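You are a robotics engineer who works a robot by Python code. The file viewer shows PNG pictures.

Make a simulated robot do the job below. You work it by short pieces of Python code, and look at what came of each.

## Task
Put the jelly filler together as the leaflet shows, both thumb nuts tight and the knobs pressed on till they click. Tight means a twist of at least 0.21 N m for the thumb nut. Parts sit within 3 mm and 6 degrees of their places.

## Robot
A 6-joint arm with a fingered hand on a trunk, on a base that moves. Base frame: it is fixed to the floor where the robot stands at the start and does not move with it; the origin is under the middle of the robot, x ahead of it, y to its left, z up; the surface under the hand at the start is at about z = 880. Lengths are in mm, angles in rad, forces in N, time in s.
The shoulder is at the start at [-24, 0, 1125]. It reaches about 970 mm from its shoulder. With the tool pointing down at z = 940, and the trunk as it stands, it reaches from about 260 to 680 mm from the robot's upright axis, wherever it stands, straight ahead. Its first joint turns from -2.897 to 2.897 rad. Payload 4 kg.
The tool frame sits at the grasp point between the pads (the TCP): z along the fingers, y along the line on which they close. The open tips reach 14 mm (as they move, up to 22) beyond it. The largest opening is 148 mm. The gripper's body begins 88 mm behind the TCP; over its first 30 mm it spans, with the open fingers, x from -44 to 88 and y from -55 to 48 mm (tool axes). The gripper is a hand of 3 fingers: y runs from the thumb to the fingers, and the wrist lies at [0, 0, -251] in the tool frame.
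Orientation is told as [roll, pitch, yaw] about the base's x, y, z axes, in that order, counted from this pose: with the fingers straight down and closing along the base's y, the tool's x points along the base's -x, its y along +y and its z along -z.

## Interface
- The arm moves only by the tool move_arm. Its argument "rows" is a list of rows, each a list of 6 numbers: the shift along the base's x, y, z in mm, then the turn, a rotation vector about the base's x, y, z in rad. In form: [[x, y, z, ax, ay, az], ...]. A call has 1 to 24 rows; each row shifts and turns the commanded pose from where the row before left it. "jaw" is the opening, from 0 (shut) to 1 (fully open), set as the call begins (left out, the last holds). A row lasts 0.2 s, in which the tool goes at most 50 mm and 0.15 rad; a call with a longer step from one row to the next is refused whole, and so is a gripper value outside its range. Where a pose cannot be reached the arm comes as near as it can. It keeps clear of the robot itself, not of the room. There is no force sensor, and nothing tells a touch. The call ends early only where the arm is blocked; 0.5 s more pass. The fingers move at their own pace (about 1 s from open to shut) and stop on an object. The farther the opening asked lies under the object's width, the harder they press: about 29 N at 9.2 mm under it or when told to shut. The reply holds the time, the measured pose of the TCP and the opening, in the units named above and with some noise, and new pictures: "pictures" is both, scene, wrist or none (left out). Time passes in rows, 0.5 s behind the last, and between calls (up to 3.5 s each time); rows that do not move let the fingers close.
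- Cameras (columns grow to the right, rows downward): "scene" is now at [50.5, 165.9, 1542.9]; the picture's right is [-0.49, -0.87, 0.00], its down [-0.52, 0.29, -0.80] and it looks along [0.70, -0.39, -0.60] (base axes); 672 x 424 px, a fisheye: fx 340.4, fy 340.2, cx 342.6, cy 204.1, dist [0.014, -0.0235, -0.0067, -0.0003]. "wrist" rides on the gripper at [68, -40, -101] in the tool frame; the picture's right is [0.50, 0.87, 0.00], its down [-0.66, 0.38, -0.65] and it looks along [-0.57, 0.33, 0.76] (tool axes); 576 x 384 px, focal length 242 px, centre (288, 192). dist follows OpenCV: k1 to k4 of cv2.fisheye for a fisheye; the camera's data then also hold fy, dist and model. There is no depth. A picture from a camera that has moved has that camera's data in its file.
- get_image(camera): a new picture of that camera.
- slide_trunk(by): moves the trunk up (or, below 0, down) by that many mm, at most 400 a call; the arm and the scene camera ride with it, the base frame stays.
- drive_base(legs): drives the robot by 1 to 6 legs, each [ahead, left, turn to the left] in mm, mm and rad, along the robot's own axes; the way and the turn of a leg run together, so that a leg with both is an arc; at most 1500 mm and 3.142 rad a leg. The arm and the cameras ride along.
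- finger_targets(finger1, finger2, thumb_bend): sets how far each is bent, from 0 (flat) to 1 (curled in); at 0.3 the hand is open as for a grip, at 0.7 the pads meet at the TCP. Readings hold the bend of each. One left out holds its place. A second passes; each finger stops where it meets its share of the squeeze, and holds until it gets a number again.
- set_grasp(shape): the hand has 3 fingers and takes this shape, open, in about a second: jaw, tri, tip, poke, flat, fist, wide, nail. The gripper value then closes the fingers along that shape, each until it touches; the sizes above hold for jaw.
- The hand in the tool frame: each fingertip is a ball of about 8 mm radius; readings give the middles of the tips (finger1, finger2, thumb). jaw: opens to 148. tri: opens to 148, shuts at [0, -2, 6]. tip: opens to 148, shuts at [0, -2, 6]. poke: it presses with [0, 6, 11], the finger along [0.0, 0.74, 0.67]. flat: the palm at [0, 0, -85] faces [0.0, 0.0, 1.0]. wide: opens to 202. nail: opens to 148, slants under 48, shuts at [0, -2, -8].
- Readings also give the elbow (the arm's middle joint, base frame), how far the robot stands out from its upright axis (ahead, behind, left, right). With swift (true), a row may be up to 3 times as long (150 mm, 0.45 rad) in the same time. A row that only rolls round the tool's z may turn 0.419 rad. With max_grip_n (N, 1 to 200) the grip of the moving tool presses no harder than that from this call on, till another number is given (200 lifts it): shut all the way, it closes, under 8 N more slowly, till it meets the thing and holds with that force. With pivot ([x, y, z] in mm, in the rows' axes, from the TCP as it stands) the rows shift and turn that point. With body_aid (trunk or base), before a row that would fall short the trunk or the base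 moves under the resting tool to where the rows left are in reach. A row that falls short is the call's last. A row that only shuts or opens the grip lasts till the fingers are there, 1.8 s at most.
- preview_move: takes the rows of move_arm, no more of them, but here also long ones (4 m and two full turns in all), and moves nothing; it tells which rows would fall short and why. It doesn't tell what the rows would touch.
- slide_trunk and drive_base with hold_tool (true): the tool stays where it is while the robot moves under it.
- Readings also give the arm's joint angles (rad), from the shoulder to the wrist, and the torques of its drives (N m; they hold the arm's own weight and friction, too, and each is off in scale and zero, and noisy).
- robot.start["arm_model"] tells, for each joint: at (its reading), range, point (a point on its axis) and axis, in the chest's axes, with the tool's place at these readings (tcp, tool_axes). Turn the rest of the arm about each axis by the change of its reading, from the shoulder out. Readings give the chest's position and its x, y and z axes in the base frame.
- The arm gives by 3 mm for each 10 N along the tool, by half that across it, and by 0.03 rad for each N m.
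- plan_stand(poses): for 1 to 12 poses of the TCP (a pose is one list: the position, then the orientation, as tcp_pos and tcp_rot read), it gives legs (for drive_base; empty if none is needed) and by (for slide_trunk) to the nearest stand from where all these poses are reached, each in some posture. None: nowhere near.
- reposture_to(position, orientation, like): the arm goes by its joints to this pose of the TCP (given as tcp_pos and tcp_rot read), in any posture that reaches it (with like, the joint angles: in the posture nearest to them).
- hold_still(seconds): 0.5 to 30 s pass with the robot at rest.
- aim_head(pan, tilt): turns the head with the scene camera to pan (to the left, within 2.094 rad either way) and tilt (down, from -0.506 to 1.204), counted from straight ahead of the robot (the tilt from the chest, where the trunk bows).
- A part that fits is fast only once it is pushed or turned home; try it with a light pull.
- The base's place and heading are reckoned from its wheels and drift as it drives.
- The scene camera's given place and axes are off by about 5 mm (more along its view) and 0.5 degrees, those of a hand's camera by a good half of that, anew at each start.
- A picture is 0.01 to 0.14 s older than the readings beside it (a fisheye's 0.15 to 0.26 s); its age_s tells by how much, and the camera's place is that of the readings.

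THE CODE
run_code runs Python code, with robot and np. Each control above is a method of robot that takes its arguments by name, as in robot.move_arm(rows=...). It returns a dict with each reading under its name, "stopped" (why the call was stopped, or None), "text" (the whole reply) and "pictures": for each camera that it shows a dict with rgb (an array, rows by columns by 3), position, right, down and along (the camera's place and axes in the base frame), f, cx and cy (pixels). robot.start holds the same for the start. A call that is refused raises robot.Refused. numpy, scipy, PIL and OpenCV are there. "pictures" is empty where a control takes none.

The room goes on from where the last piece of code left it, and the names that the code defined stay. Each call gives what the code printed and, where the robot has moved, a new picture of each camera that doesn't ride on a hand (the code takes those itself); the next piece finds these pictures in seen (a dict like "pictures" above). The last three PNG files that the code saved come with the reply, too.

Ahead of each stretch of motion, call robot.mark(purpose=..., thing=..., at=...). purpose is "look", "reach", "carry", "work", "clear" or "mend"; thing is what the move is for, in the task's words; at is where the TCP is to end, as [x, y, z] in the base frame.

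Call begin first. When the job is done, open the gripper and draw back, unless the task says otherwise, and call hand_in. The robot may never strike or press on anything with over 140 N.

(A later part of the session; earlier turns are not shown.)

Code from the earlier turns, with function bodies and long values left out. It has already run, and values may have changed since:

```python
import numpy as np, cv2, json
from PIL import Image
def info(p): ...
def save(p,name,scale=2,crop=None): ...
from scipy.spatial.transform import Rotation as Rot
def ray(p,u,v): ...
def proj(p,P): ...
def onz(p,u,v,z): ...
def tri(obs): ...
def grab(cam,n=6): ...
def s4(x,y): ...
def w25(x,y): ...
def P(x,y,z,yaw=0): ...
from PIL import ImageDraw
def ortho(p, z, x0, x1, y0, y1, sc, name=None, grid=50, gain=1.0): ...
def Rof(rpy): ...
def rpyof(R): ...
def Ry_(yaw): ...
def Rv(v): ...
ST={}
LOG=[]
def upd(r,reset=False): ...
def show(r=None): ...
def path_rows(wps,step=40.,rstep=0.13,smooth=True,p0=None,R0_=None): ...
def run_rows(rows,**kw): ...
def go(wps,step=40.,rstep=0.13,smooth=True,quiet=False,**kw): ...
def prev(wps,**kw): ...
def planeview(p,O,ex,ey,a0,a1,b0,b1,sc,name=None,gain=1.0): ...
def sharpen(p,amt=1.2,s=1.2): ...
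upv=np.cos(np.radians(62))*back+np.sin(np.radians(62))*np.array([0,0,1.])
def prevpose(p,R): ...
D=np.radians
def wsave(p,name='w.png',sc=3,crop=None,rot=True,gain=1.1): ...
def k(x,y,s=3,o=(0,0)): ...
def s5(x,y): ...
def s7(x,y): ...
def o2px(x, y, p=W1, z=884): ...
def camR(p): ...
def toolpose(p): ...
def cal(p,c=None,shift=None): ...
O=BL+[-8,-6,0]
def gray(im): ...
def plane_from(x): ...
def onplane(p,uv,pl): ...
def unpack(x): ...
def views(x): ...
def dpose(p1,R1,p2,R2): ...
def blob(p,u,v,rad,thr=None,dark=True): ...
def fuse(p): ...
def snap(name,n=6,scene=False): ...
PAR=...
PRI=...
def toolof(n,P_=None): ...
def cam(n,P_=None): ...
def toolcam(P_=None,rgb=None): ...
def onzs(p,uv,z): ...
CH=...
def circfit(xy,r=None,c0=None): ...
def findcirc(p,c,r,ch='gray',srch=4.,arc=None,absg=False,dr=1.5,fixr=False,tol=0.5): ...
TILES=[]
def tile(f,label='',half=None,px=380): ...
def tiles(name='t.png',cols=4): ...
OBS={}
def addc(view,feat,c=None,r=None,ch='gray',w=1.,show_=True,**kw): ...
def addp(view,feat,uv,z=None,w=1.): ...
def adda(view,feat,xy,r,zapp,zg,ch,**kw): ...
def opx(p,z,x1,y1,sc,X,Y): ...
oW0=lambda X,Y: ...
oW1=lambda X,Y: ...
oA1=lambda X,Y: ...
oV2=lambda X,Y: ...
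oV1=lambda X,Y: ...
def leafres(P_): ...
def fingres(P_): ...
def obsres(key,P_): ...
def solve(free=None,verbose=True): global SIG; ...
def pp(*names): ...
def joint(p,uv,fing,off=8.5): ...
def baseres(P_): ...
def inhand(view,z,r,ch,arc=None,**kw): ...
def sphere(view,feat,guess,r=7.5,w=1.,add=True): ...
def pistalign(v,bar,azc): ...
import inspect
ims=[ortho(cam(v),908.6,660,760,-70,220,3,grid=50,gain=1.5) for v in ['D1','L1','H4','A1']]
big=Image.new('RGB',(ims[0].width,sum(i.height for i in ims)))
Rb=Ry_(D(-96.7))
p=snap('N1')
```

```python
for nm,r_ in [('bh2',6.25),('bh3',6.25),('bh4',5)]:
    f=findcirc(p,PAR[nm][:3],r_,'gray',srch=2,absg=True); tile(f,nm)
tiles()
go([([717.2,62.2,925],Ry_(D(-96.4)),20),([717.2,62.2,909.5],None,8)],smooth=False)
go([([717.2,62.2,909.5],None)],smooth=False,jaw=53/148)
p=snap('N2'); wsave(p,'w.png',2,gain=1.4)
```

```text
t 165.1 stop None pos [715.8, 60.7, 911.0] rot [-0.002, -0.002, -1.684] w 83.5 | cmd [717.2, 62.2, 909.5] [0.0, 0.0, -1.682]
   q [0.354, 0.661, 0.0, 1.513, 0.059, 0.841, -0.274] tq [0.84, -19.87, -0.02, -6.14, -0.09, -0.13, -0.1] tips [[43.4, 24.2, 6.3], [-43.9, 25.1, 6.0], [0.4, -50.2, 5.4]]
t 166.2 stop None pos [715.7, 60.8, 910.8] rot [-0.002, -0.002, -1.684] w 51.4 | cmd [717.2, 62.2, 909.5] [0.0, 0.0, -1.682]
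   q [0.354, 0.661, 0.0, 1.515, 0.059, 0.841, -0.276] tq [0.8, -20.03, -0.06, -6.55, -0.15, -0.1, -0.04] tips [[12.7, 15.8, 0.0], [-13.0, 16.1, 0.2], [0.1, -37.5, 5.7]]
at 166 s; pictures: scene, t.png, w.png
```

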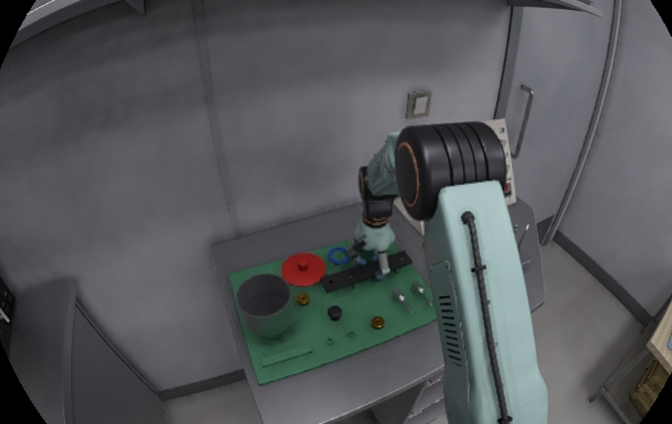

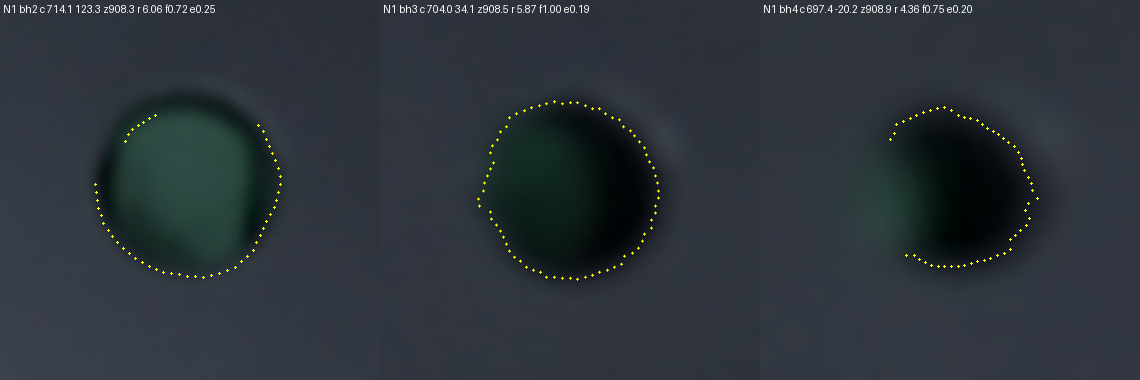

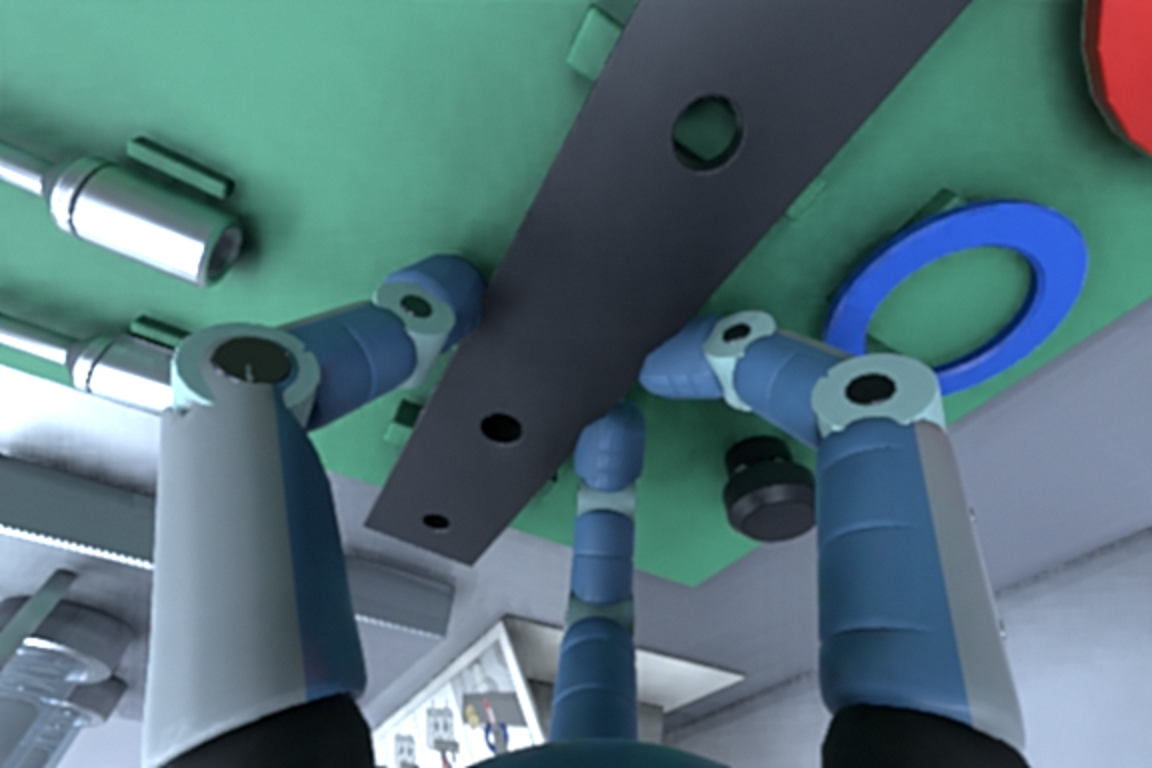

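```python
print(ST['r']['text'])
ortho(p,908.6,660,770,-70,160,5,'o.png',grid=10,gain=1.8)
wsave(p,'w.png',6,crop=(180,110,400,260),gain=1.7)
```

```text
time_s: 166.2
tcp_pos: [715.7, 60.8, 910.8]
tcp_rot: [-0.002, -0.002, -1.684]
gripper_width: 51.4
shape: tri
bend: [0.66, 0.66, 0.54]
fingertips: [[12.7, 15.8, 0.0], [-13.0, 16.1, 0.2], [0.1, -37.5, 5.7]]
joint angles: [0.354, 0.661, 0.0, 1.515, 0.059, 0.841, -0.276]
joint torques: [0.8, -20.03, -0.06, -6.55, -0.15, -0.1, -0.04]
elbow: [453.9, 165.9, 1364.7]
joints allow a turn about the tool's z of: [3.142, -2.618]
trunk travel left (down, up): [-275.0, 42.0]
robot x, y, heading: [198.6, 256.1, 0.003]
stands out: [573.0, 278.0, 364.0, 260.0]
chest position: [144.3, 255.5, 1129.0]
chest axes: [[0.9912, 0.0022, -0.1323], [-0.0022, 1.0, 0.0], [0.1323, 0.0003, 0.9912]]
head pan, tilt: [-0.513, 0.644]
at 166 s; pictures: o.png, w.png
```

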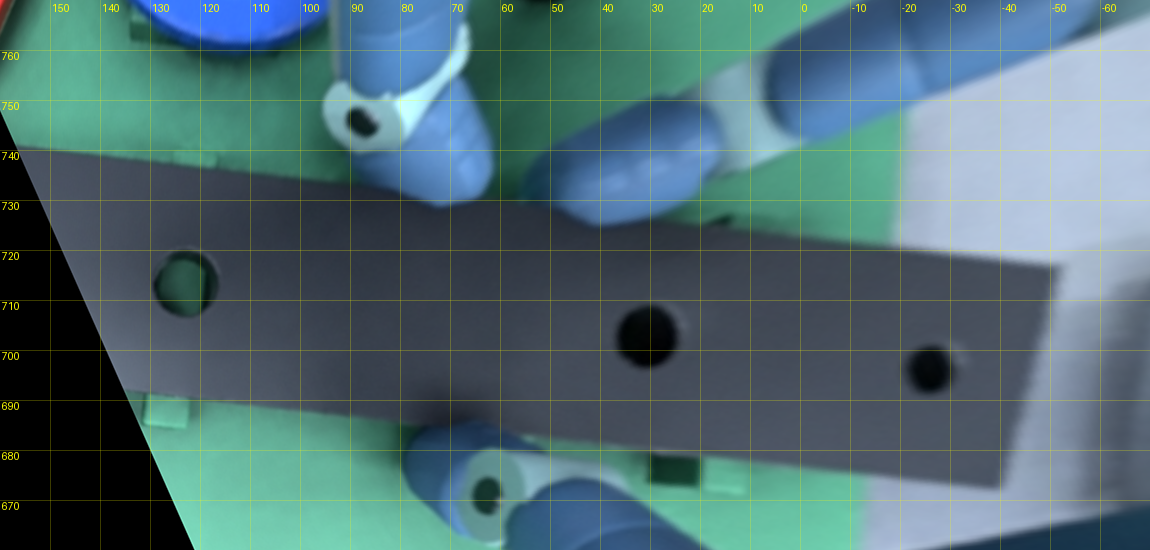

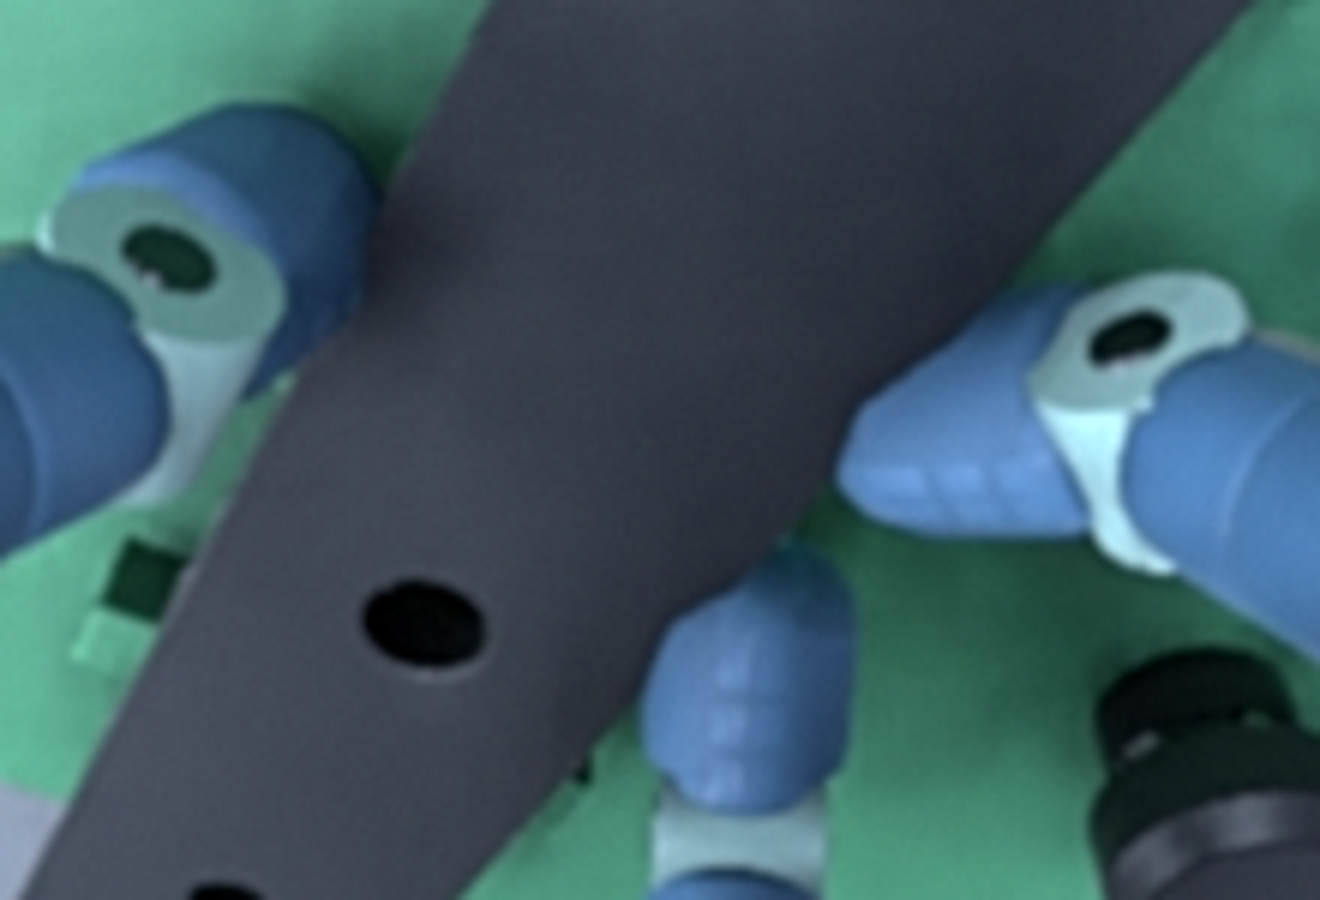

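```python
from scipy.optimize import least_squares
def edgefit(p,model,t0,R0,rng=(4,2.5,1.5),name=None,prior=None,sc=3,gain=1.7):
    """model: list of (P(n,3),N(n,3),ch,sign); edge where ch falls along N (sign=1), rises(-1), either (0)"""
    t=np.array(t0,float); R=R0.copy(); rgb=np.asarray(p['rgb'],np.float32)
    for w in rng:
        Pm=[];U=[];Nn=[]
        for P_,N_,ch,sg in model:
            img=CH[ch](rgb).astype(np.float32)
            uv=proj(p,P_@R.T+t); Tn=np.cross([0,0,1.],N_) if N_.shape[1]==3 else N_[:,3:]
            tv=proj(p,(P_+.1*Tn)@R.T+t)-uv; n=np.stack([tv[:,1],-tv[:,0]],1); n/=np.linalg.norm(n,axis=1)[:,None]
            n*=np.sign(((proj(p,(P_+.1*N_[:,:3])@R.T+t)-uv)*n).sum(1))[:,None]
            s=np.arange(-w,w+.01,.1)[:,None,None]
            def sm(q): q=q.astype(np.float32); return cv2.remap(img,q[...,0],q[...,1],cv2.INTER_CUBIC,borderMode=cv2.BORDER_REPLICATE)
            g=sm(uv+(s-.8)*n)-sm(uv+(s+.8)*n); g=abs(g) if sg==0 else g*sg
            g=cv2.GaussianBlur(g,(1,0),0,sigmaY=2); i=g.argmax(0); gm=g.max(0)
            ok=(i>0)&(i<len(s)-1)&(gm>max(2.5,.3*np.median(gm)))&(uv[:,0]>3)&(uv[:,0]<572)&(uv[:,1]>3)&(uv[:,1]<380)
            Pm.append(P_[ok]);U.append((uv+s[i,0]*n)[ok]);Nn.append(n[ok])
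        Pm=np.concatenate(Pm);U=np.concatenate(U);Nn=np.concatenate(Nn)
        def res(x):
            e=((proj(p,Pm@(Rv(x[3:]/100)@R).T+t+x[:3])-U)*Nn).sum(1)
            if prior is not None: e=np.r_[e,(t+x[:3]-t0)/prior[:3],Rot.from_matrix(Rv(x[3:]/100)@R@R0.T).as_rotvec()/prior[3:]]
            return e
        s=least_squares(res,np.zeros(6),loss='soft_l1',f_scale=.4); t=t+s.x[:3]; R=Rv(s.x[3:]/100)@R
    if name:
        im=Image.fromarray(np.clip(rgb*gain,0,255).astype(np.uint8)).resize((576*sc,384*sc),Image.BICUBIC); d=ImageDraw.Draw(im)
        for P_,_,_,_ in model:
            for u in (proj(p,P_@R.T+t)+.5)*sc: d.ellipse([u[0]-1,u[1]-1,u[0]+1,u[1]+1],fill=(255,255,0))
        u=(proj(p,np.concatenate([m[0] for m in model])@R.T+t)+.5)*sc
        im.crop((max(0,u[:,0].min()-60),max(0,u[:,1].min()-40),min(576*sc,u[:,0].max()+60),min(384*sc,u[:,1].max()+40))).save(name)
    return t,R,np.sqrt(np.mean(s.fun[:len(Pm)]**2)),len(Pm)
def line(a,b,N,st=3): 
    n=max(2,int(np.linalg.norm(np.subtract(b,a))/st)); P_=np.linspace(a,b,n); return P_,np.tile(np.array(N,float),(n,1))
def circ(c,r,a0=0,a1=360,st=15):
    a=D(np.arange(a0,a1,st*1.)); N=np.c_[np.cos(a),np.sin(a),0*a]; return np.array(c,float)+r*N,N
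# bridge frame: x = across (to the far side), y = along (to the left), origin middle of top face
def brmodel(hw=21.8,L=121.5,e=100):
    return [(*line([-hw,-120,0],[-hw,-30,0],[-1,0,0]),'gray',-1),(*line([-hw,2,0],[-hw,55,0],[-1,0,0]),'gray',-1),
      (*line([hw,-120,0],[hw,-72,0],[1,0,0]),'gray',-1),(*line([hw,12,0],[hw,70,0],[1,0,0]),'gray',-1),
      (*line([-20,-L,0],[20,-L,0],[0,-1,0]),'gray',-1),
      (*circ([0,45,0],6.1),'gray',-1),(*circ([0,-45,0],6.1),'gray',-1),(*circ([0,-e,0],4.7,150,390),'gray',-1)]
def Rz(a): return Rv([0,0,a])
for hw,L in [(21.5,120),(22,120),(21.5,121),(22,121),(22,122)]:
    t,R,e,n=edgefit(cam('N1'),brmodel(hw,L),[709,78.5,908.6],Rz(D(-6.5)))
    print(hw,L,t.round(2),np.degrees(Rot.from_matrix(R).as_euler('xyz')).round(2),round(e,3),n)
t,R,e,n=edgefit(cam('N2'),brmodel(22,121),[709,78.5,912],Rz(D(-6.5))@Rv([0,-.13,0]),rng=(6,4,2.5,1.5),name='w.png')
print(t.round(2),np.degrees(Rot.from_matrix(R).as_euler('xyz')).round(2),round(e,3),n)
```

```text
21.5 120 [708.8  79.2 911. ] [ 1.3 -1.2 -6.4] 0.45 153
22 120 [709.1  79.  909.6] [ 0.7  0.8 -6.6] 0.387 149
21.5 121 [708.7  79.2 911.1] [ 1.6 -1.1 -6.4] 0.419 152
22 121 [709.1  79.  909.7] [ 1.   0.9 -6.5] 0.369 149
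22 122 [709.1  79.  909.8] [ 1.4  1.2 -6.4] 0.382 148
[707.1  78.4 912. ] [ 0.4 -3.8 -6.4] 0.447 145
at 166 s; pictures: w.png
```

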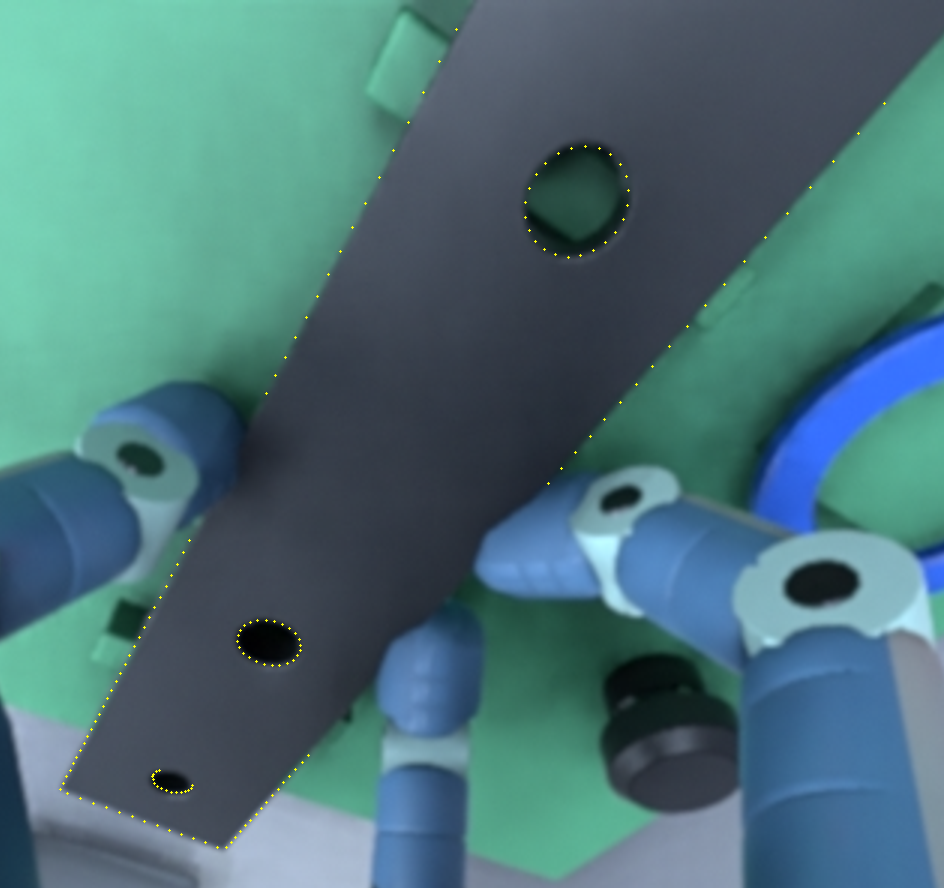

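```python
t,R,e,n=edgefit(cam('N2'),brmodel(22,120),t,R)
p=cam('N2'); Rc=Rot.from_euler('xyz',np.degrees(Rot.from_matrix(R).as_euler('xyz'))-[.7,.8,0],degrees=True).as_matrix(); tc=t-[0,0,.8]
BT=p['R'].T@(tc-p['T']); BR=p['R'].T@Rc
print(BT.round(2),np.degrees(Rot.from_matrix(Rc).as_euler('xyz')).round(2))
def brpose(c,yaw=-9.53):
    Rt=Rz(D(yaw))@BR.T; return np.array(c,float)-Rt@BT,Rt
P_,Rt=brpose([550.1,-218,1049]); print(P_,rpyof(Rt))
robot.mark(purpose='carry',thing='bridge',at=[float(v) for v in brpose([550.1,-218,998])[0].round(0)])
go([([717.2,62.2,921],None,6),([712,55,985],Rt,32),([660,-40,1062],Rt),(P_+[22,40,14],Rt),(P_+[1,1,-.7],Rt,20)])
p=snap('N3'); wsave(p,'w.png',2,gain=1.4)
```

```text
[ 16.  -11.   -0.2] [-0.4 -4.4 -6.4]
[ 558.3 -235.6 1047.8] [-0.1  0.  -1.7]
t 170.0 stop None pos [557.3, -235.7, 1048.2] rot [-0.076, 0.008, -1.737] w 52.6 | cmd [559.3, -234.6, 1047.1] [-0.079, 0.005, -1.738]
   q [0.927, 0.726, 0.0, 1.044, 0.059, 1.354, -0.775] tq [1.52, -21.49, -0.02, -7.12, -0.23, -0.02, 0.01] tips [[29.4, 17.5, 5.8], [-29.1, 17.0, 5.3], [-1.0, -35.3, 6.1]]
at 170 s; pictures: scene, w.png
```

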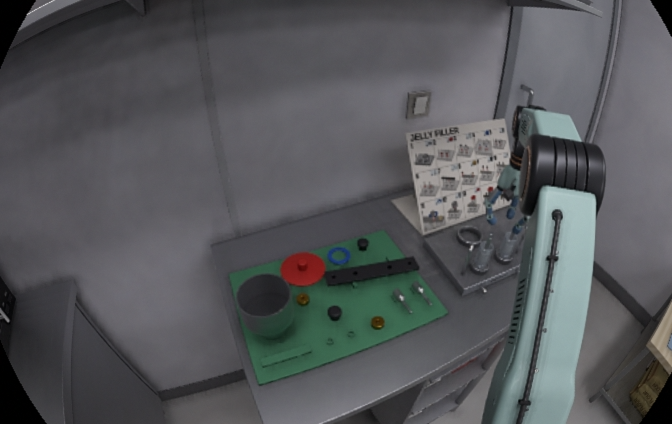

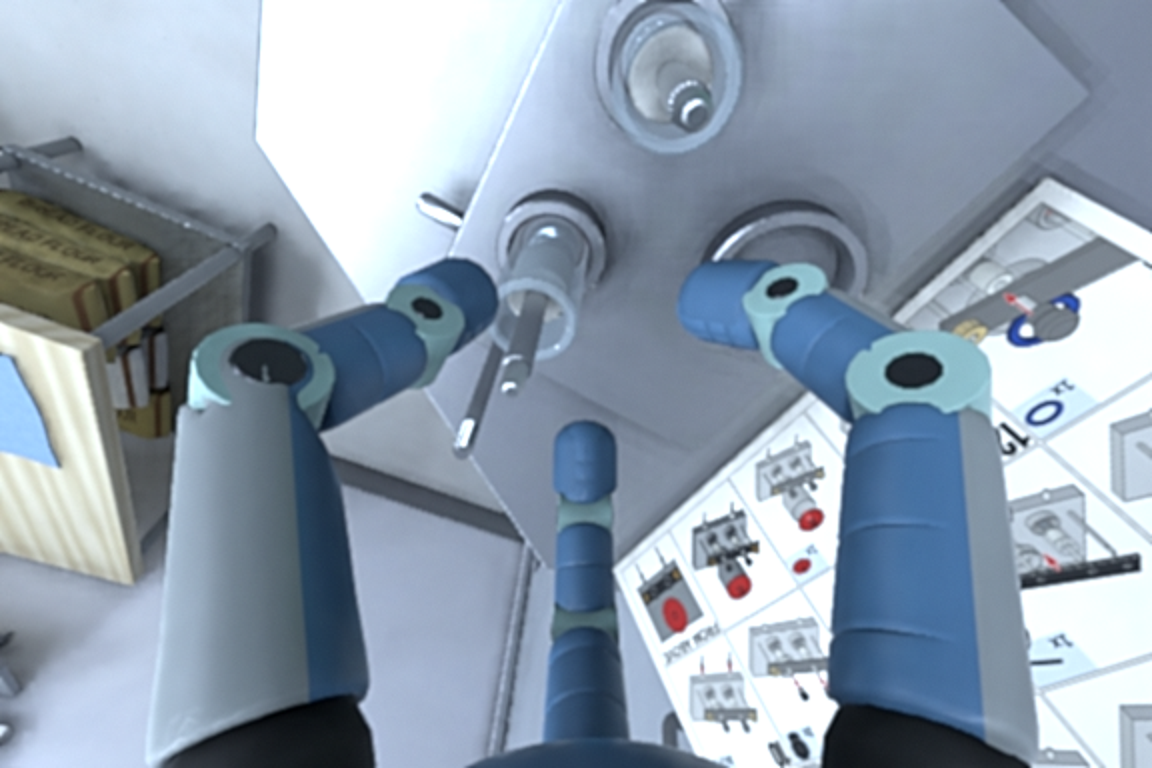

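```python
ps=[robot.get_image(camera='scene') for i in range(4)]
q=ps[0]; q=q['pictures']['scene'] if 'pictures' in q else q
q=dict(q); q['rgb']=np.mean([ (a['pictures']['scene'] if 'pictures' in a else a)['rgb'] for a in ps],0)
print({k_:v for k_,v in q.items() if k_!='rgb'})
SC1=q
ortho(q,908.6,500,880,-120,440,2.2,'o.png',grid=50,gain=1.7)
print([(l['bend'],l['fingertips'],l['gripper_width'],l['shape']) for l in LOG[-7:]])
```

```text
{'position': array([ 250. ,  422.6, 1542.9]), 'right': array([-0.5, -0.9, -0. ]), 'down': array([-0.5,  0.3, -0.8]), 'along': array([ 0.7, -0.4, -0.6]), 'f': 340.4, 'cx': 342.6, 'cy': 204.1, 'fy': 340.2, 'dist': array([ 0., -0., -0., -0.]), 'model': 'fisheye', 'age_s': 0.198}
[([0.69, 0.69, 0.68], [[8.7, 5.1, 5.0], [-9.4, 4.8, 4.9], [0.2, -8.2, 4.9]], 7.8, 'tri'), ([0.62, 0.62, 0.62], [[19.4, 10.8, 5.1], [-18.8, 11.7, 6.3], [-0.2, -21.9, 6.0]], 27.8, 'tri'), ([0.62, 0.62, 0.63], [[19.4, 10.8, 5.1], [-18.8, 11.7, 6.3], [-0.2, -21.9, 6.0]], 27.7, 'tri'), ([0.47, 0.47, 0.47], [[43.4, 24.2, 6.3], [-43.9, 25.1, 6.0], [0.4, -50.2, 5.4]], 83.5, 'tri'), ([0.47, 0.47, 0.47], [[43.4, 24.2, 6.3], [-43.9, 25.1, 6.0], [0.4, -50.2, 5.4]], 83.5, 'tri'), ([0.66, 0.66, 0.54], [[12.7, 15.8, 0.0], [-13.0, 16.1, 0.2], [0.1, -37.5, 5.7]], 51.4, 'tri'), ([0.56, 0.56, 0.56], [[29.4, 17.5, 5.8], [-29.1, 17.0, 5.3], [-1.0, -35.3, 6.1]], 52.6, 'tri')]
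at 170 s; pictures: o.png
```

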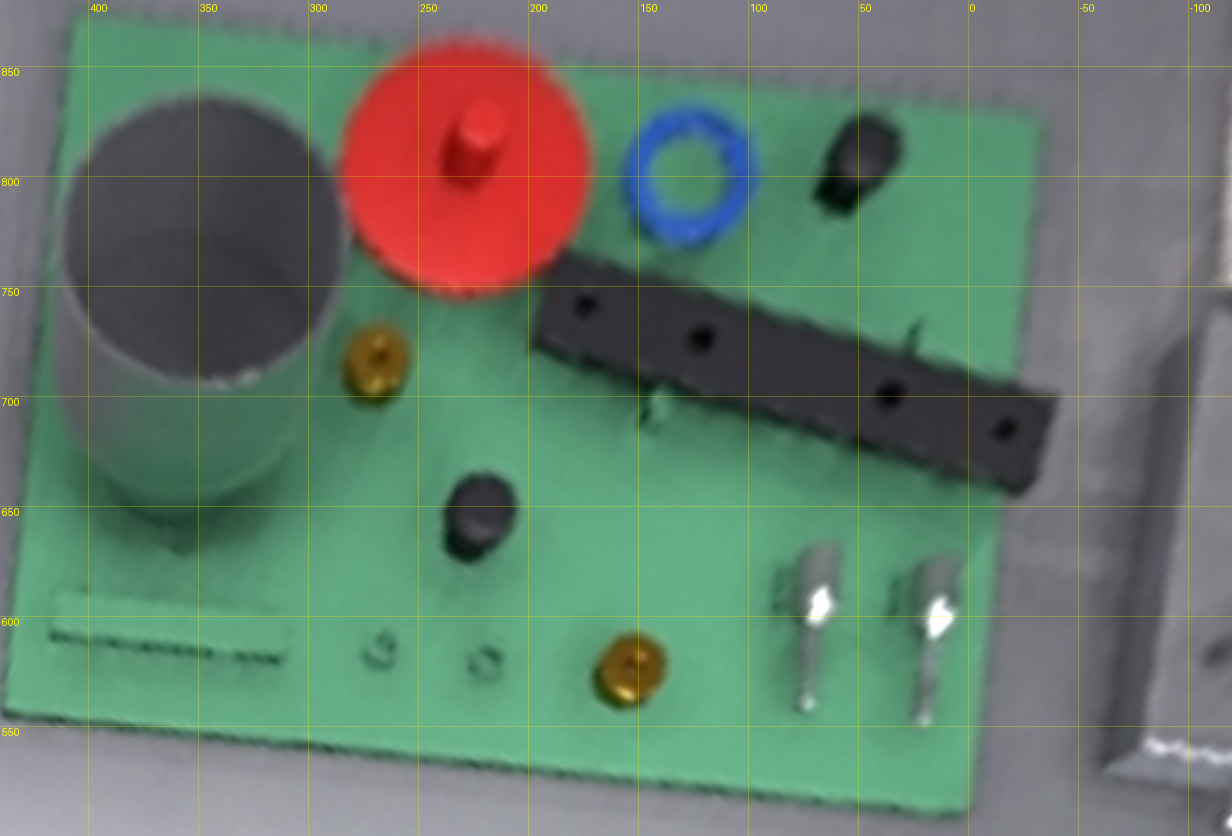

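```python
robot.mark(purpose='mend',thing='bridge',at=[722,66,909])
Rb=Ry_(D(-106.3))
go([([610,-130,1066],Ry_(D(-102))),([705,35,1010],Rb),([722.3,66.5,962],Rb)],jaw=80/148)
p=snap('N4'); 
t,R,e,n=edgefit(p,brmodel(22,120),[711,63.5,909],Rz(D(-16.3)),rng=(8,5,2.5,1.5),name='w.png')
print(t.round(2),np.degrees(Rot.from_matrix(R).as_euler('xyz')).round(2),round(e,3),n)
ortho(p,901,650,840,-70,170,4,'o.png',grid=10,gain=1.6)
```

```text
t 172.5 stop None pos [721.9, 66.0, 962.2] rot [-0.002, 0.0, -1.86] w 79.3 | cmd [722.3, 66.5, 962.0] [0.0, 0.0, -1.855]
   q [0.347, 0.597, 0.0, 1.466, 0.054, 0.958, -0.087] tq [1.07, -19.23, -0.22, -6.91, 0.03, -0.13, -0.09] tips [[41.4, 23.6, 5.9], [-41.0, 24.3, 6.8], [0.9, -47.5, 6.3]]
[715.3  50.2 874.8] [-12.6  -1.3 -15.6] 0.56 31
at 172 s; pictures: scene, w.png, o.png
```

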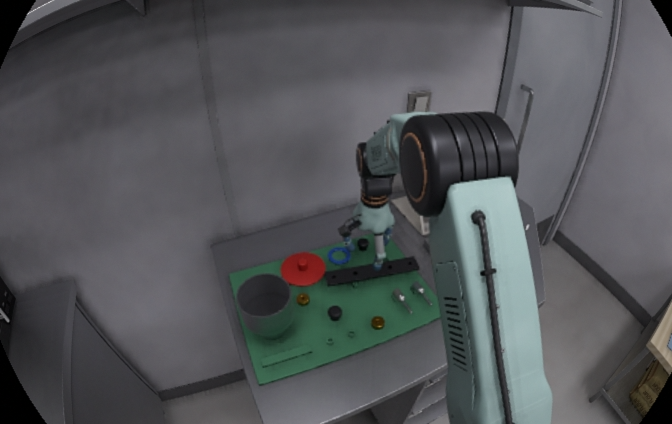

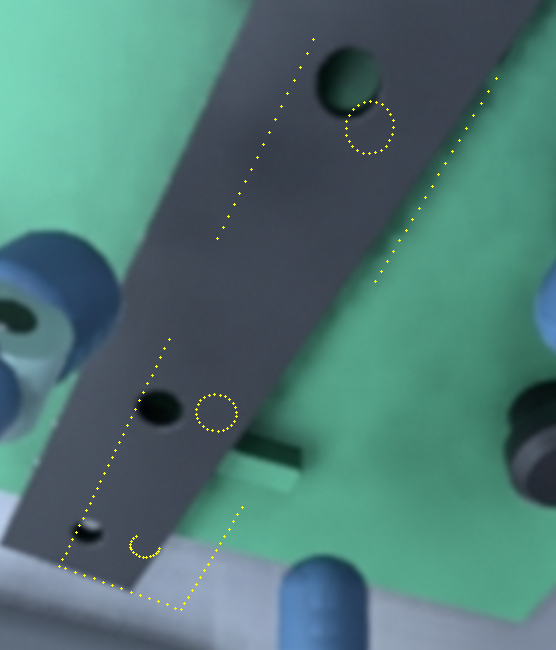

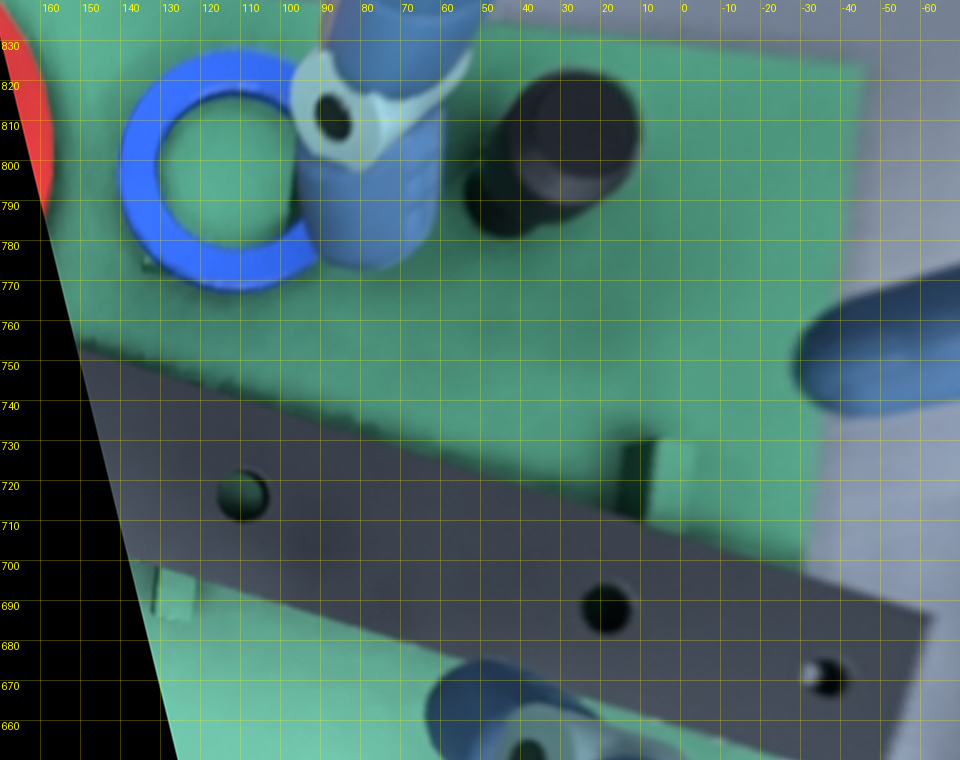

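```python
def brmodel2(hw=22,L=120,e=100,occ=((-50,8),(-200,-200))):
    m=[(*line([-20,-L,0],[20,-L,0],[0,-1,0]),'gray',-1),(*circ([0,45,0],6.1),'gray',-1),(*circ([0,-45,0],6.1),'gray',-1),(*circ([0,-e,0],4.7,170,370),'gray',-1)]
    for s,(a,b) in zip((-1,1),occ):
        P_,N_=line([s*hw,-L,0],[s*hw,75,0],[s,0,0]); ok=(P_[:,1]<a)|(P_[:,1]>b); m.append((P_[ok],N_[ok],'gray',-1))
    return m
t,R,e,n=edgefit(p,brmodel2(),[702,67.6,909],Rz(D(-17.2)),rng=(4,2.5,1.5),name='w.png')
print(t.round(2),np.degrees(Rot.from_matrix(R).as_euler('xyz')).round(2),round(e,3),n)
for a in ([0,45,0],[0,-45,0]):
    f=findcirc(p,np.r_[(R@a+t)[:2],908.6],6.1,'dark',srch=2); print(f['c'],f['r'])
bends=np.array([[b,np.hypot(tp[0],tp[1]),tp[2]] for l in LOG if l.get('shape') in('tri','jaw') for b,tp in zip(l['bend'],l['fingertips'])])
for b in np.unique(bends[:,0]): s=bends[bends[:,0]==b]; print(b,len(s),np.median(s[:,1]).round(1),np.median(s[:,2]).round(1),end=' | ')
```

```text
[702.   68.1 909.6] [  0.4   1.1 -17.2] 0.38 142
[715.3 110.9 908.6] 6.23480345225329
[688.3  24.5 908.6] 5.706328113689454
0.3 11 82.2 5.8 | 0.31 2 79.9 6.7 | 0.32 1 80.6 6.9 | 0.33 1 80.8 6.2 | 0.47 6 50.2 6.0 | 0.49 3 47.7 6.3 | 0.53 3 38.6 5.9 | 0.54 2 36.6 5.5 | 0.55 15 35.7 5.9 | 0.56 5 34.2 5.8 | 0.59 9 27.3 4.6 | 0.6 15 27.0 5.5 | 0.61 16 24.0 5.4 | 0.62 47 22.4 5.7 | 0.63 16 20.8 5.2 | 0.65 8 17.3 4.7 | 0.66 9 16.4 4.2 | 0.67 19 13.6 4.2 | 0.68 11 11.0 5.4 | 0.69 16 10.6 4.9 | 0.7 10 9.3 3.8 |
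at 172 s; pictures: w.png
```

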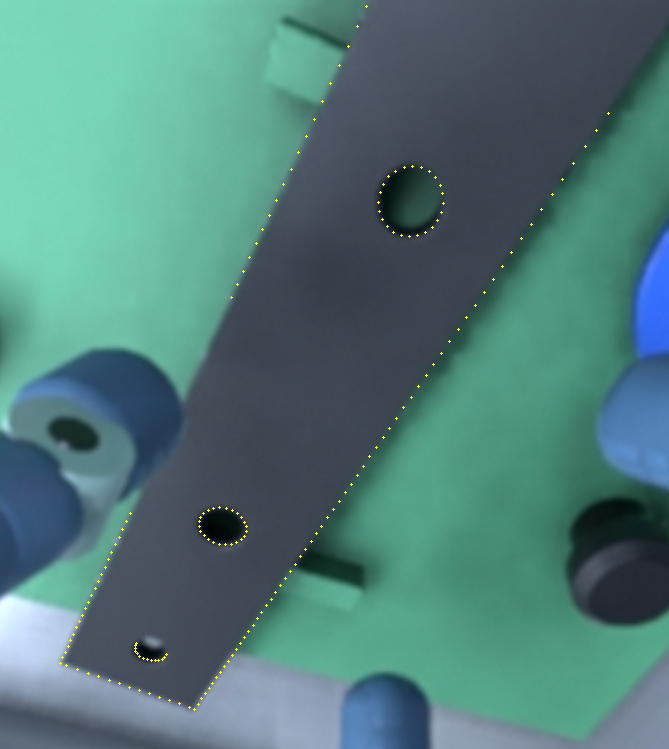

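```python
Rb=Ry_(D(-107.1))
go([([713,67.7,925],Rb,20),([713,67.7,908.2],None,8)],smooth=False,max_grip_n=18)
r=upd(robot.finger_targets(finger1=0.55,finger2=0.55,thumb_bend=0.585)); show(); print(r['bend'])
p=snap('N5')
t,R,e,n=edgefit(p,brmodel2(occ=((-16,20),(-62,52))),t,R,rng=(6,4,2.5,1.5),name='w.png')
print(t.round(2),np.degrees(Rot.from_matrix(R).as_euler('xyz')).round(2),round(e,3),n)
```

```text
t 173.9 stop None pos [712.2, 67.4, 908.4] rot [-0.004, 0.001, -1.866] w 79.3 | cmd [713.0, 67.7, 908.2] [0.0, 0.0, -1.869]
   q [0.349, 0.653, 0.0, 1.536, 0.063, 0.833, -0.089] tq [0.89, -19.15, -0.21, -5.85, -0.04, -0.18, -0.09] tips [[41.4, 23.6, 5.9], [-41.0, 24.3, 6.8], [0.9, -47.5, 6.3]]
t 175.0 stop None pos [712.1, 67.2, 908.5] rot [-0.002, 0.001, -1.866] w 48.4 | cmd [713.0, 67.7, 908.2] [0.0, 0.0, -1.869]
   q [0.349, 0.653, 0.0, 1.538, 0.061, 0.831, -0.089] tq [0.69, -19.08, -0.17, -6.01, 0.01, -0.03, -0.04] tips [[32.2, 20.8, 6.6], [-31.4, 21.2, 7.2], [-0.3, -32.7, 7.1]]
[0.53, 0.53, 0.58]
[704.2  68.1 910.4] [  0.7   0.6 -16.7] 0.487 139
at 175 s; pictures: scene, w.png
```

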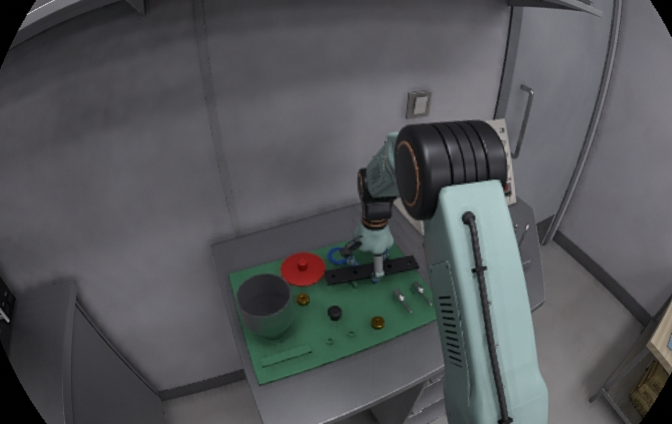

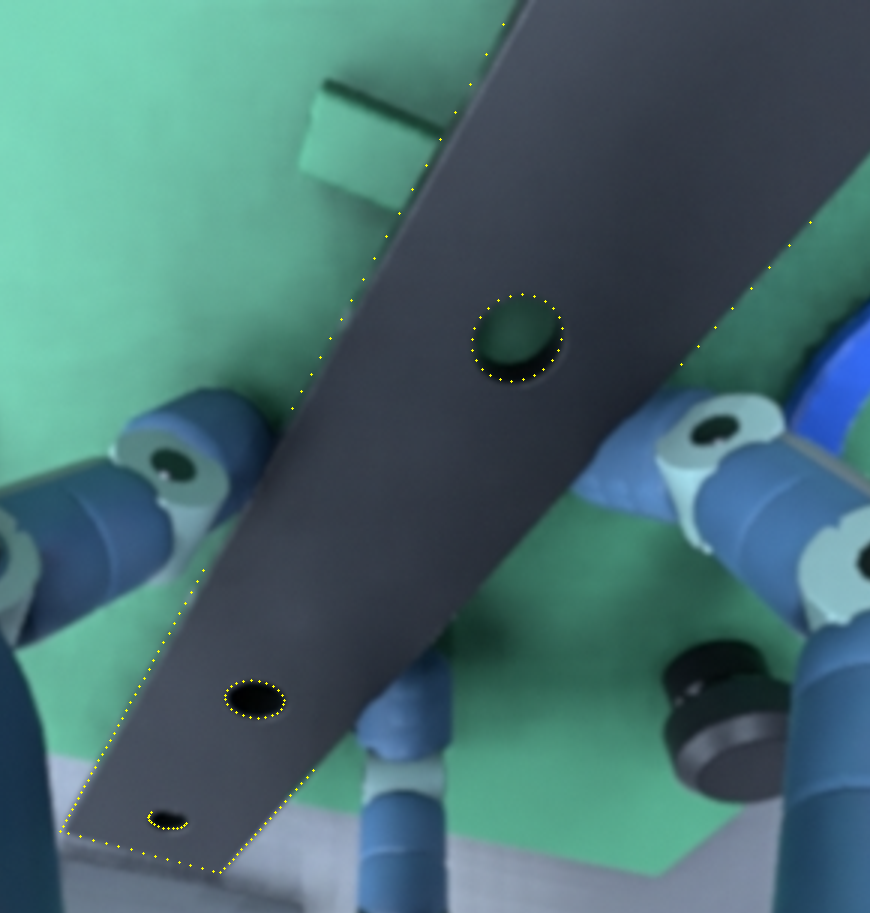

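```python
robot.mark(purpose='carry',thing='bridge',at=[558,-218,997])
p5=cam('N5'); BT=p5['R'].T@(t-p5['T']); BR=p5['R'].T@R
go([([713,67.7,920],None,6),([712,66,945],None,13)],smooth=False)
p=snap('N6')
t,R,e,n=edgefit(p,brmodel2(occ=((-16,20),(-62,52))),p['T']+p['R']@BT,p['R']@BR,rng=(6,4,2.5,1.5),name='w.png')
print(t.round(2),np.degrees(Rot.from_matrix(R).as_euler('xyz')).round(2),round(e,3),n); print(BT,p['R'].T@(t-p['T']))
```

```text
t 176.2 stop None pos [712.1, 65.6, 943.7] rot [-0.002, 0.001, -1.866] w 48.3 | cmd [712.0, 66.0, 945.0] [0.0, 0.0, -1.869]
   q [0.353, 0.595, 0.0, 1.524, 0.059, 0.901, -0.089] tq [1.04, -19.02, 0.07, -7.01, -0.1, 0.0, -0.07] tips [[32.2, 20.8, 6.6], [-31.4, 21.2, 7.2], [-0.3, -32.7, 7.1]]
[704.1  66.3 945.3] [  0.7   0.3 -16.6] 0.53 129
[-1.6 -7.4 -1.1] [-2.2 -7.3 -0.3]
at 176 s; pictures: scene, w.png
```

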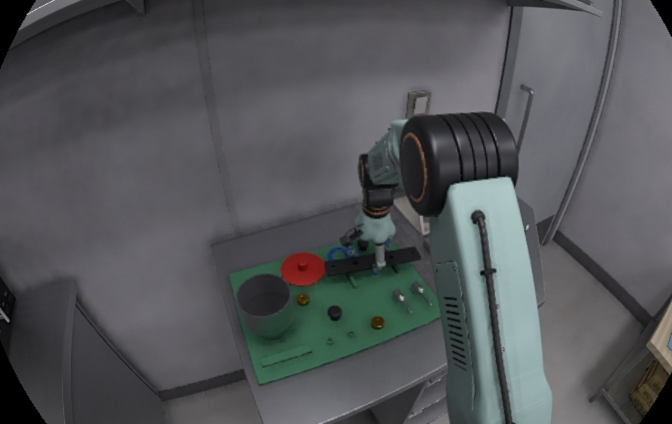

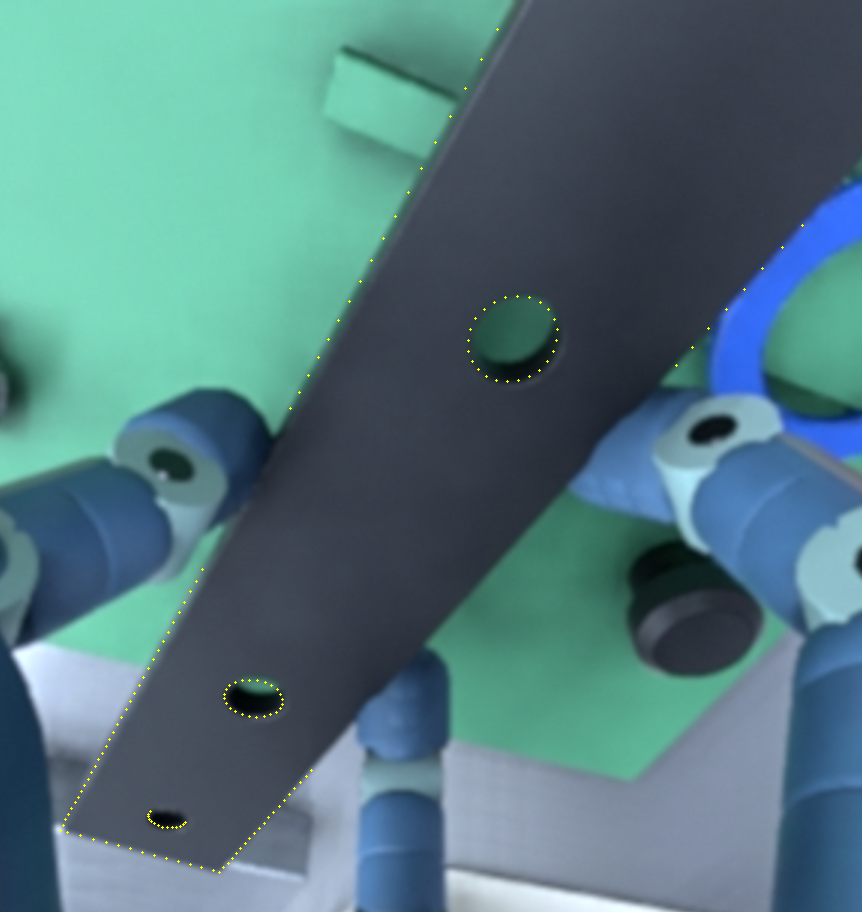

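```python
def brmodel3(hw=22,L=120,e=100,occ=((-50,8),(-200,-200)),ch='gray',rin=6.3):
    m=[(*line([-20,-L,0],[20,-L,0],[0,-1,0]),ch,-1),(*circ([0,45,0],rin,-150,10),'gray',-1),(*circ([0,-45,0],rin-.2,150,390),'gray',-1),(*circ([0,-e,0],4.6,170,370),'gray',-1)]
    for s,(a,b) in zip((-1,1),occ):
        z=-8 if s<0 else 0
        P_,N_=line([s*hw,-L,z],[s*hw,75,z],[s,0,0]); ok=(P_[:,1]<a)|(P_[:,1]>b); m.append((P_[ok],N_[ok],ch,-1))
    return m
OCC=((-16,20),(-62,52))
for hw,L in[(22,120),(22,121)]:
  for v,t0,y0,occ in[('N1',[709,79,909],-6.5,((-30,2),(-200,-200))),('N4',[702,68,909],-17.2,((-50,8),(-200,-200))),('N5',[704.2,68,909],-16.7,OCC),('N6',[704.1,66.3,945],-16.6,OCC)]:
    pv=cam(v); t,R,e,n=edgefit(pv,brmodel3(hw,L,occ=occ),t0,Rz(D(y0)),rng=(3,2,1.5))
    print(v,t.round(2).tolist(),np.degrees(Rot.from_matrix(R).as_euler('xyz')).round(2).tolist(),round(e,3),n,(pv['R'].T@(t-pv['T'])).round(2).tolist())
p3=cam('N3'); wsave(p3,'w.png',6,crop=(215,30,375,240),gain=1.15)
print((proj(p3,np.array([PAR['rodL'][:3],PAR['rodR'][:3],PAR['pRtop'][:3]]))+.5-[215,30])*6)
```

```text
N1 [709.47, 78.62, 907.9] [-0.07, -0.91, -6.76] 0.367 151 [15.45, -9.72, 58.11]
N4 [701.93, 67.78, 908.21] [-0.2, -0.78, -17.19] 0.364 122 [-4.33, -19.76, 54.14]
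N5 [705.16, 66.74, 908.28] [-0.07, 0.93, -16.98] 0.366 119 [-2.62, -6.07, 1.03]
N6 [704.99, 65.26, 943.38] [-0.11, 0.36, -16.98] 0.421 118 [-2.95, -6.17, 1.6]
N1 [709.51, 78.53, 907.64] [0.16, -1.06, -6.69] 0.412 152 [15.37, -9.67, 58.37]
N4 [701.93, 68.06, 909.01] [0.39, -1.19, -17.18] 0.418 125 [-4.06, -19.84, 53.34]
N5 [705.14, 66.7, 908.13] [0.01, 0.46, -16.95] 0.399 118 [-2.66, -6.07, 1.18]
N6 [705.04, 65.26, 943.31] [0.04, 0.4, -16.91] 0.442 116 [-2.94, -6.12, 1.67]
[[ 787.8  186.3]
 [ 256.2  994.6]
 [  96.4 1181.4]]
at 176 s; pictures: w.png
```

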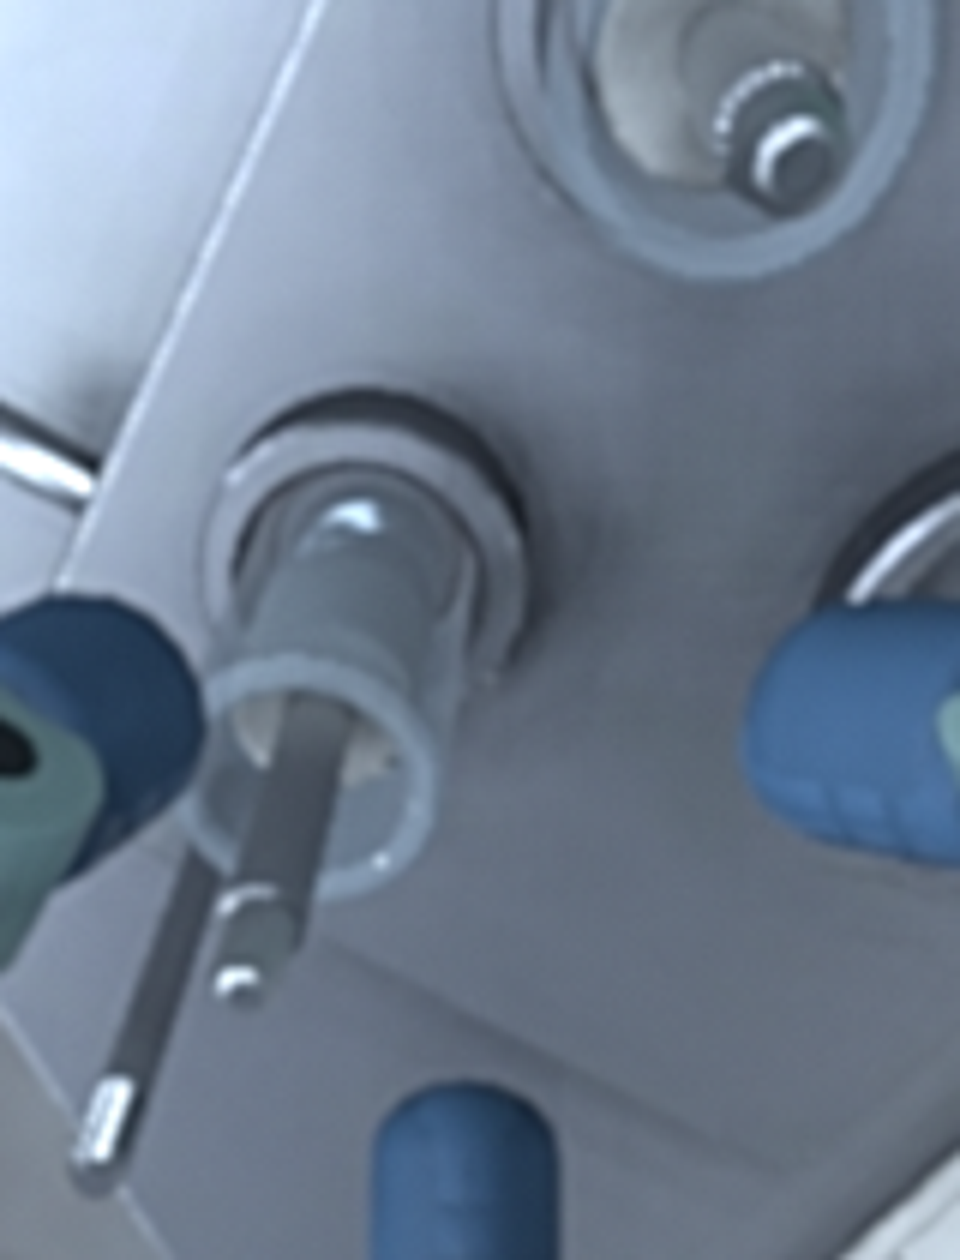

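```python
def kk(x,y,sc,o): return (x/sc+o[0]-.5,y/sc+o[1]-.5)
addp('N3','rodL',kk(803,170,6,(215,30))); addp('N3','rodR',kk(241,993,6,(215,30))); addp('N3','pRtop',kk(95,1180,6,(215,30)))
addc('N3','barL',ch='gray',srch=2,arc=[(150,330)]); addc('N3','sR',ch='gray',srch=2,arc=[(-20,160)],absg=True,dr=.5)
TILES.clear(); OBS.pop(('N3','sR'))
solve(); pp('rodL','rodR','pLtop','pRtop','barL','barR','v_N3')
pv=cam('N6'); BT=np.array([-2.95,-6.15,1.4]); BR=pv['R'].T@Rz(D(-16.97))
P_,Rt=brpose([550.1,-218,1048]); print(P_,rpyof(Rt))
go([([708,55,990],Rt,32),([660,-35,1062],Rt),(P_+[22,40,14],Rt),(P_+[1.3,1,-.7],Rt,20)])
p=snap('N7'); wsave(p,'w.png',2,gain=1.3)
```

```text
Traceback (most recent call last):
  File "code96", line 5, in <module>
    solve(); pp('rodL','rodR','pLtop','pRtop','barL','barR','v_N3')
    ~~~~~^^
  File "code23", line 43, in solve
    r0=fn(PAR); wgt=1/np.sqrt(1+(r0/1.5)**2); idx=[];J=[]
  File "code23", line 16, in leafres
    pl=plane_from(P_['plane']); vs={n:cam(n,P_) for n in LV}
  File "code18", line 4, in plane_from
    Rp=Rv(upv*x[1]/1000+e*x[2]/1000); n=np.cross(e,upv); Oc=O+e*210+upv*150+n*x[0]
                                        ~~~~~~~~^^^^^^^
ValueError: At least one array has zero dimension
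at 176 s; pictures: none, as the robot has not moved
```

```python
print(O,upv)
E_=np.cross(upv,[0,0,1.]); E_/=np.linalg.norm(E_); E_*=np.sign(-E_[1]); print(E_)
src=inspect.getsource(plane_from).replace('def plane_from(x):','def plane_from(x,e=E_.copy(),O=O.copy(),upv=upv.copy()):'); exec(src)
print(np.sqrt(np.mean(leafres(PAR)**2)))
```

```text
[ 768.7 -142.4  882. ] [ 0.5 -0.   0.9]
[-0.1 -1.   0. ]
0.39259561829017964
at 176 s; pictures: none, as the robot has not moved
```

```python
solve(); pp('rodL','rodR','pLtop','pRtop','barL','barR','v_N3')
pv=cam('N6'); BT=np.array([-2.95,-6.15,1.4]); BR=pv['R'].T@Rz(D(-16.97))
P_,Rt=brpose([550.1,-218,1048]); print(P_,rpyof(Rt))
assert abs(P_[2]-1049.4)<1 and abs(P_[0]-556)<3
go([([708,55,990],Rt,32),([660,-35,1062],Rt),(P_+[22,40,14],Rt),(P_+[1.3,1,-.7],Rt,20)])
p=snap('N7'); wsave(p,'w.png',2,gain=1.3)
```

```text
cost 164.4 worst [(1.1, ('V2', 'pist2top')), (1.0, ('N3', 'rodR')), (0.7, ('W1', 'pist2top')), (0.7, ('V2', 'plFR'))]
rodL      [557.76, -173.93, 1030.76] +- [0.3, 0.3, 0.6]
rodR      [542.25, -262.99, 1031.11] +- [0.4, 0.5, 0.6]
pLtop     [566.76, -119.25, 1015.25] +- [0.2, 0.3, 0.7]
pRtop     [533.59, -316.67, 1015.24] +- [0.4, 0.6, 0.7]
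barL      [556.81, -173.06, 989.17, 17.9] +- [0.3, 0.2, 0.6, 0.1]
barR      [542.18, -262.4, 990.05, 17.89] +- [0.4, 0.4, 0.8, 0.1]
v_N3      [0.23, -0.48, -0.1, -0.14, -0.09, 0.15] +- [0.2, 0.3, 0.4, 1.1, 1.1, 1.1]
[ 556.7 -216.1 1049.4] [-0.   0.  -1.7]
t 179.4 stop None pos [555.9, -215.2, 1050.8] rot [0.001, 0.003, -1.736] w 47.8 | cmd [558.0, -215.1, 1048.7] [-0.002, 0.002, -1.736]
   q [0.93, 0.62, 0.0, 1.23, 0.115, 1.216, -0.799] tq [1.31, -19.8, -0.2, -8.05, -0.15, -0.12, -0.04] tips [[32.2, 20.8, 6.6], [-31.4, 21.2, 7.2], [-0.3, -32.7, 7.1]]
at 179 s; pictures: scene, w.png
```

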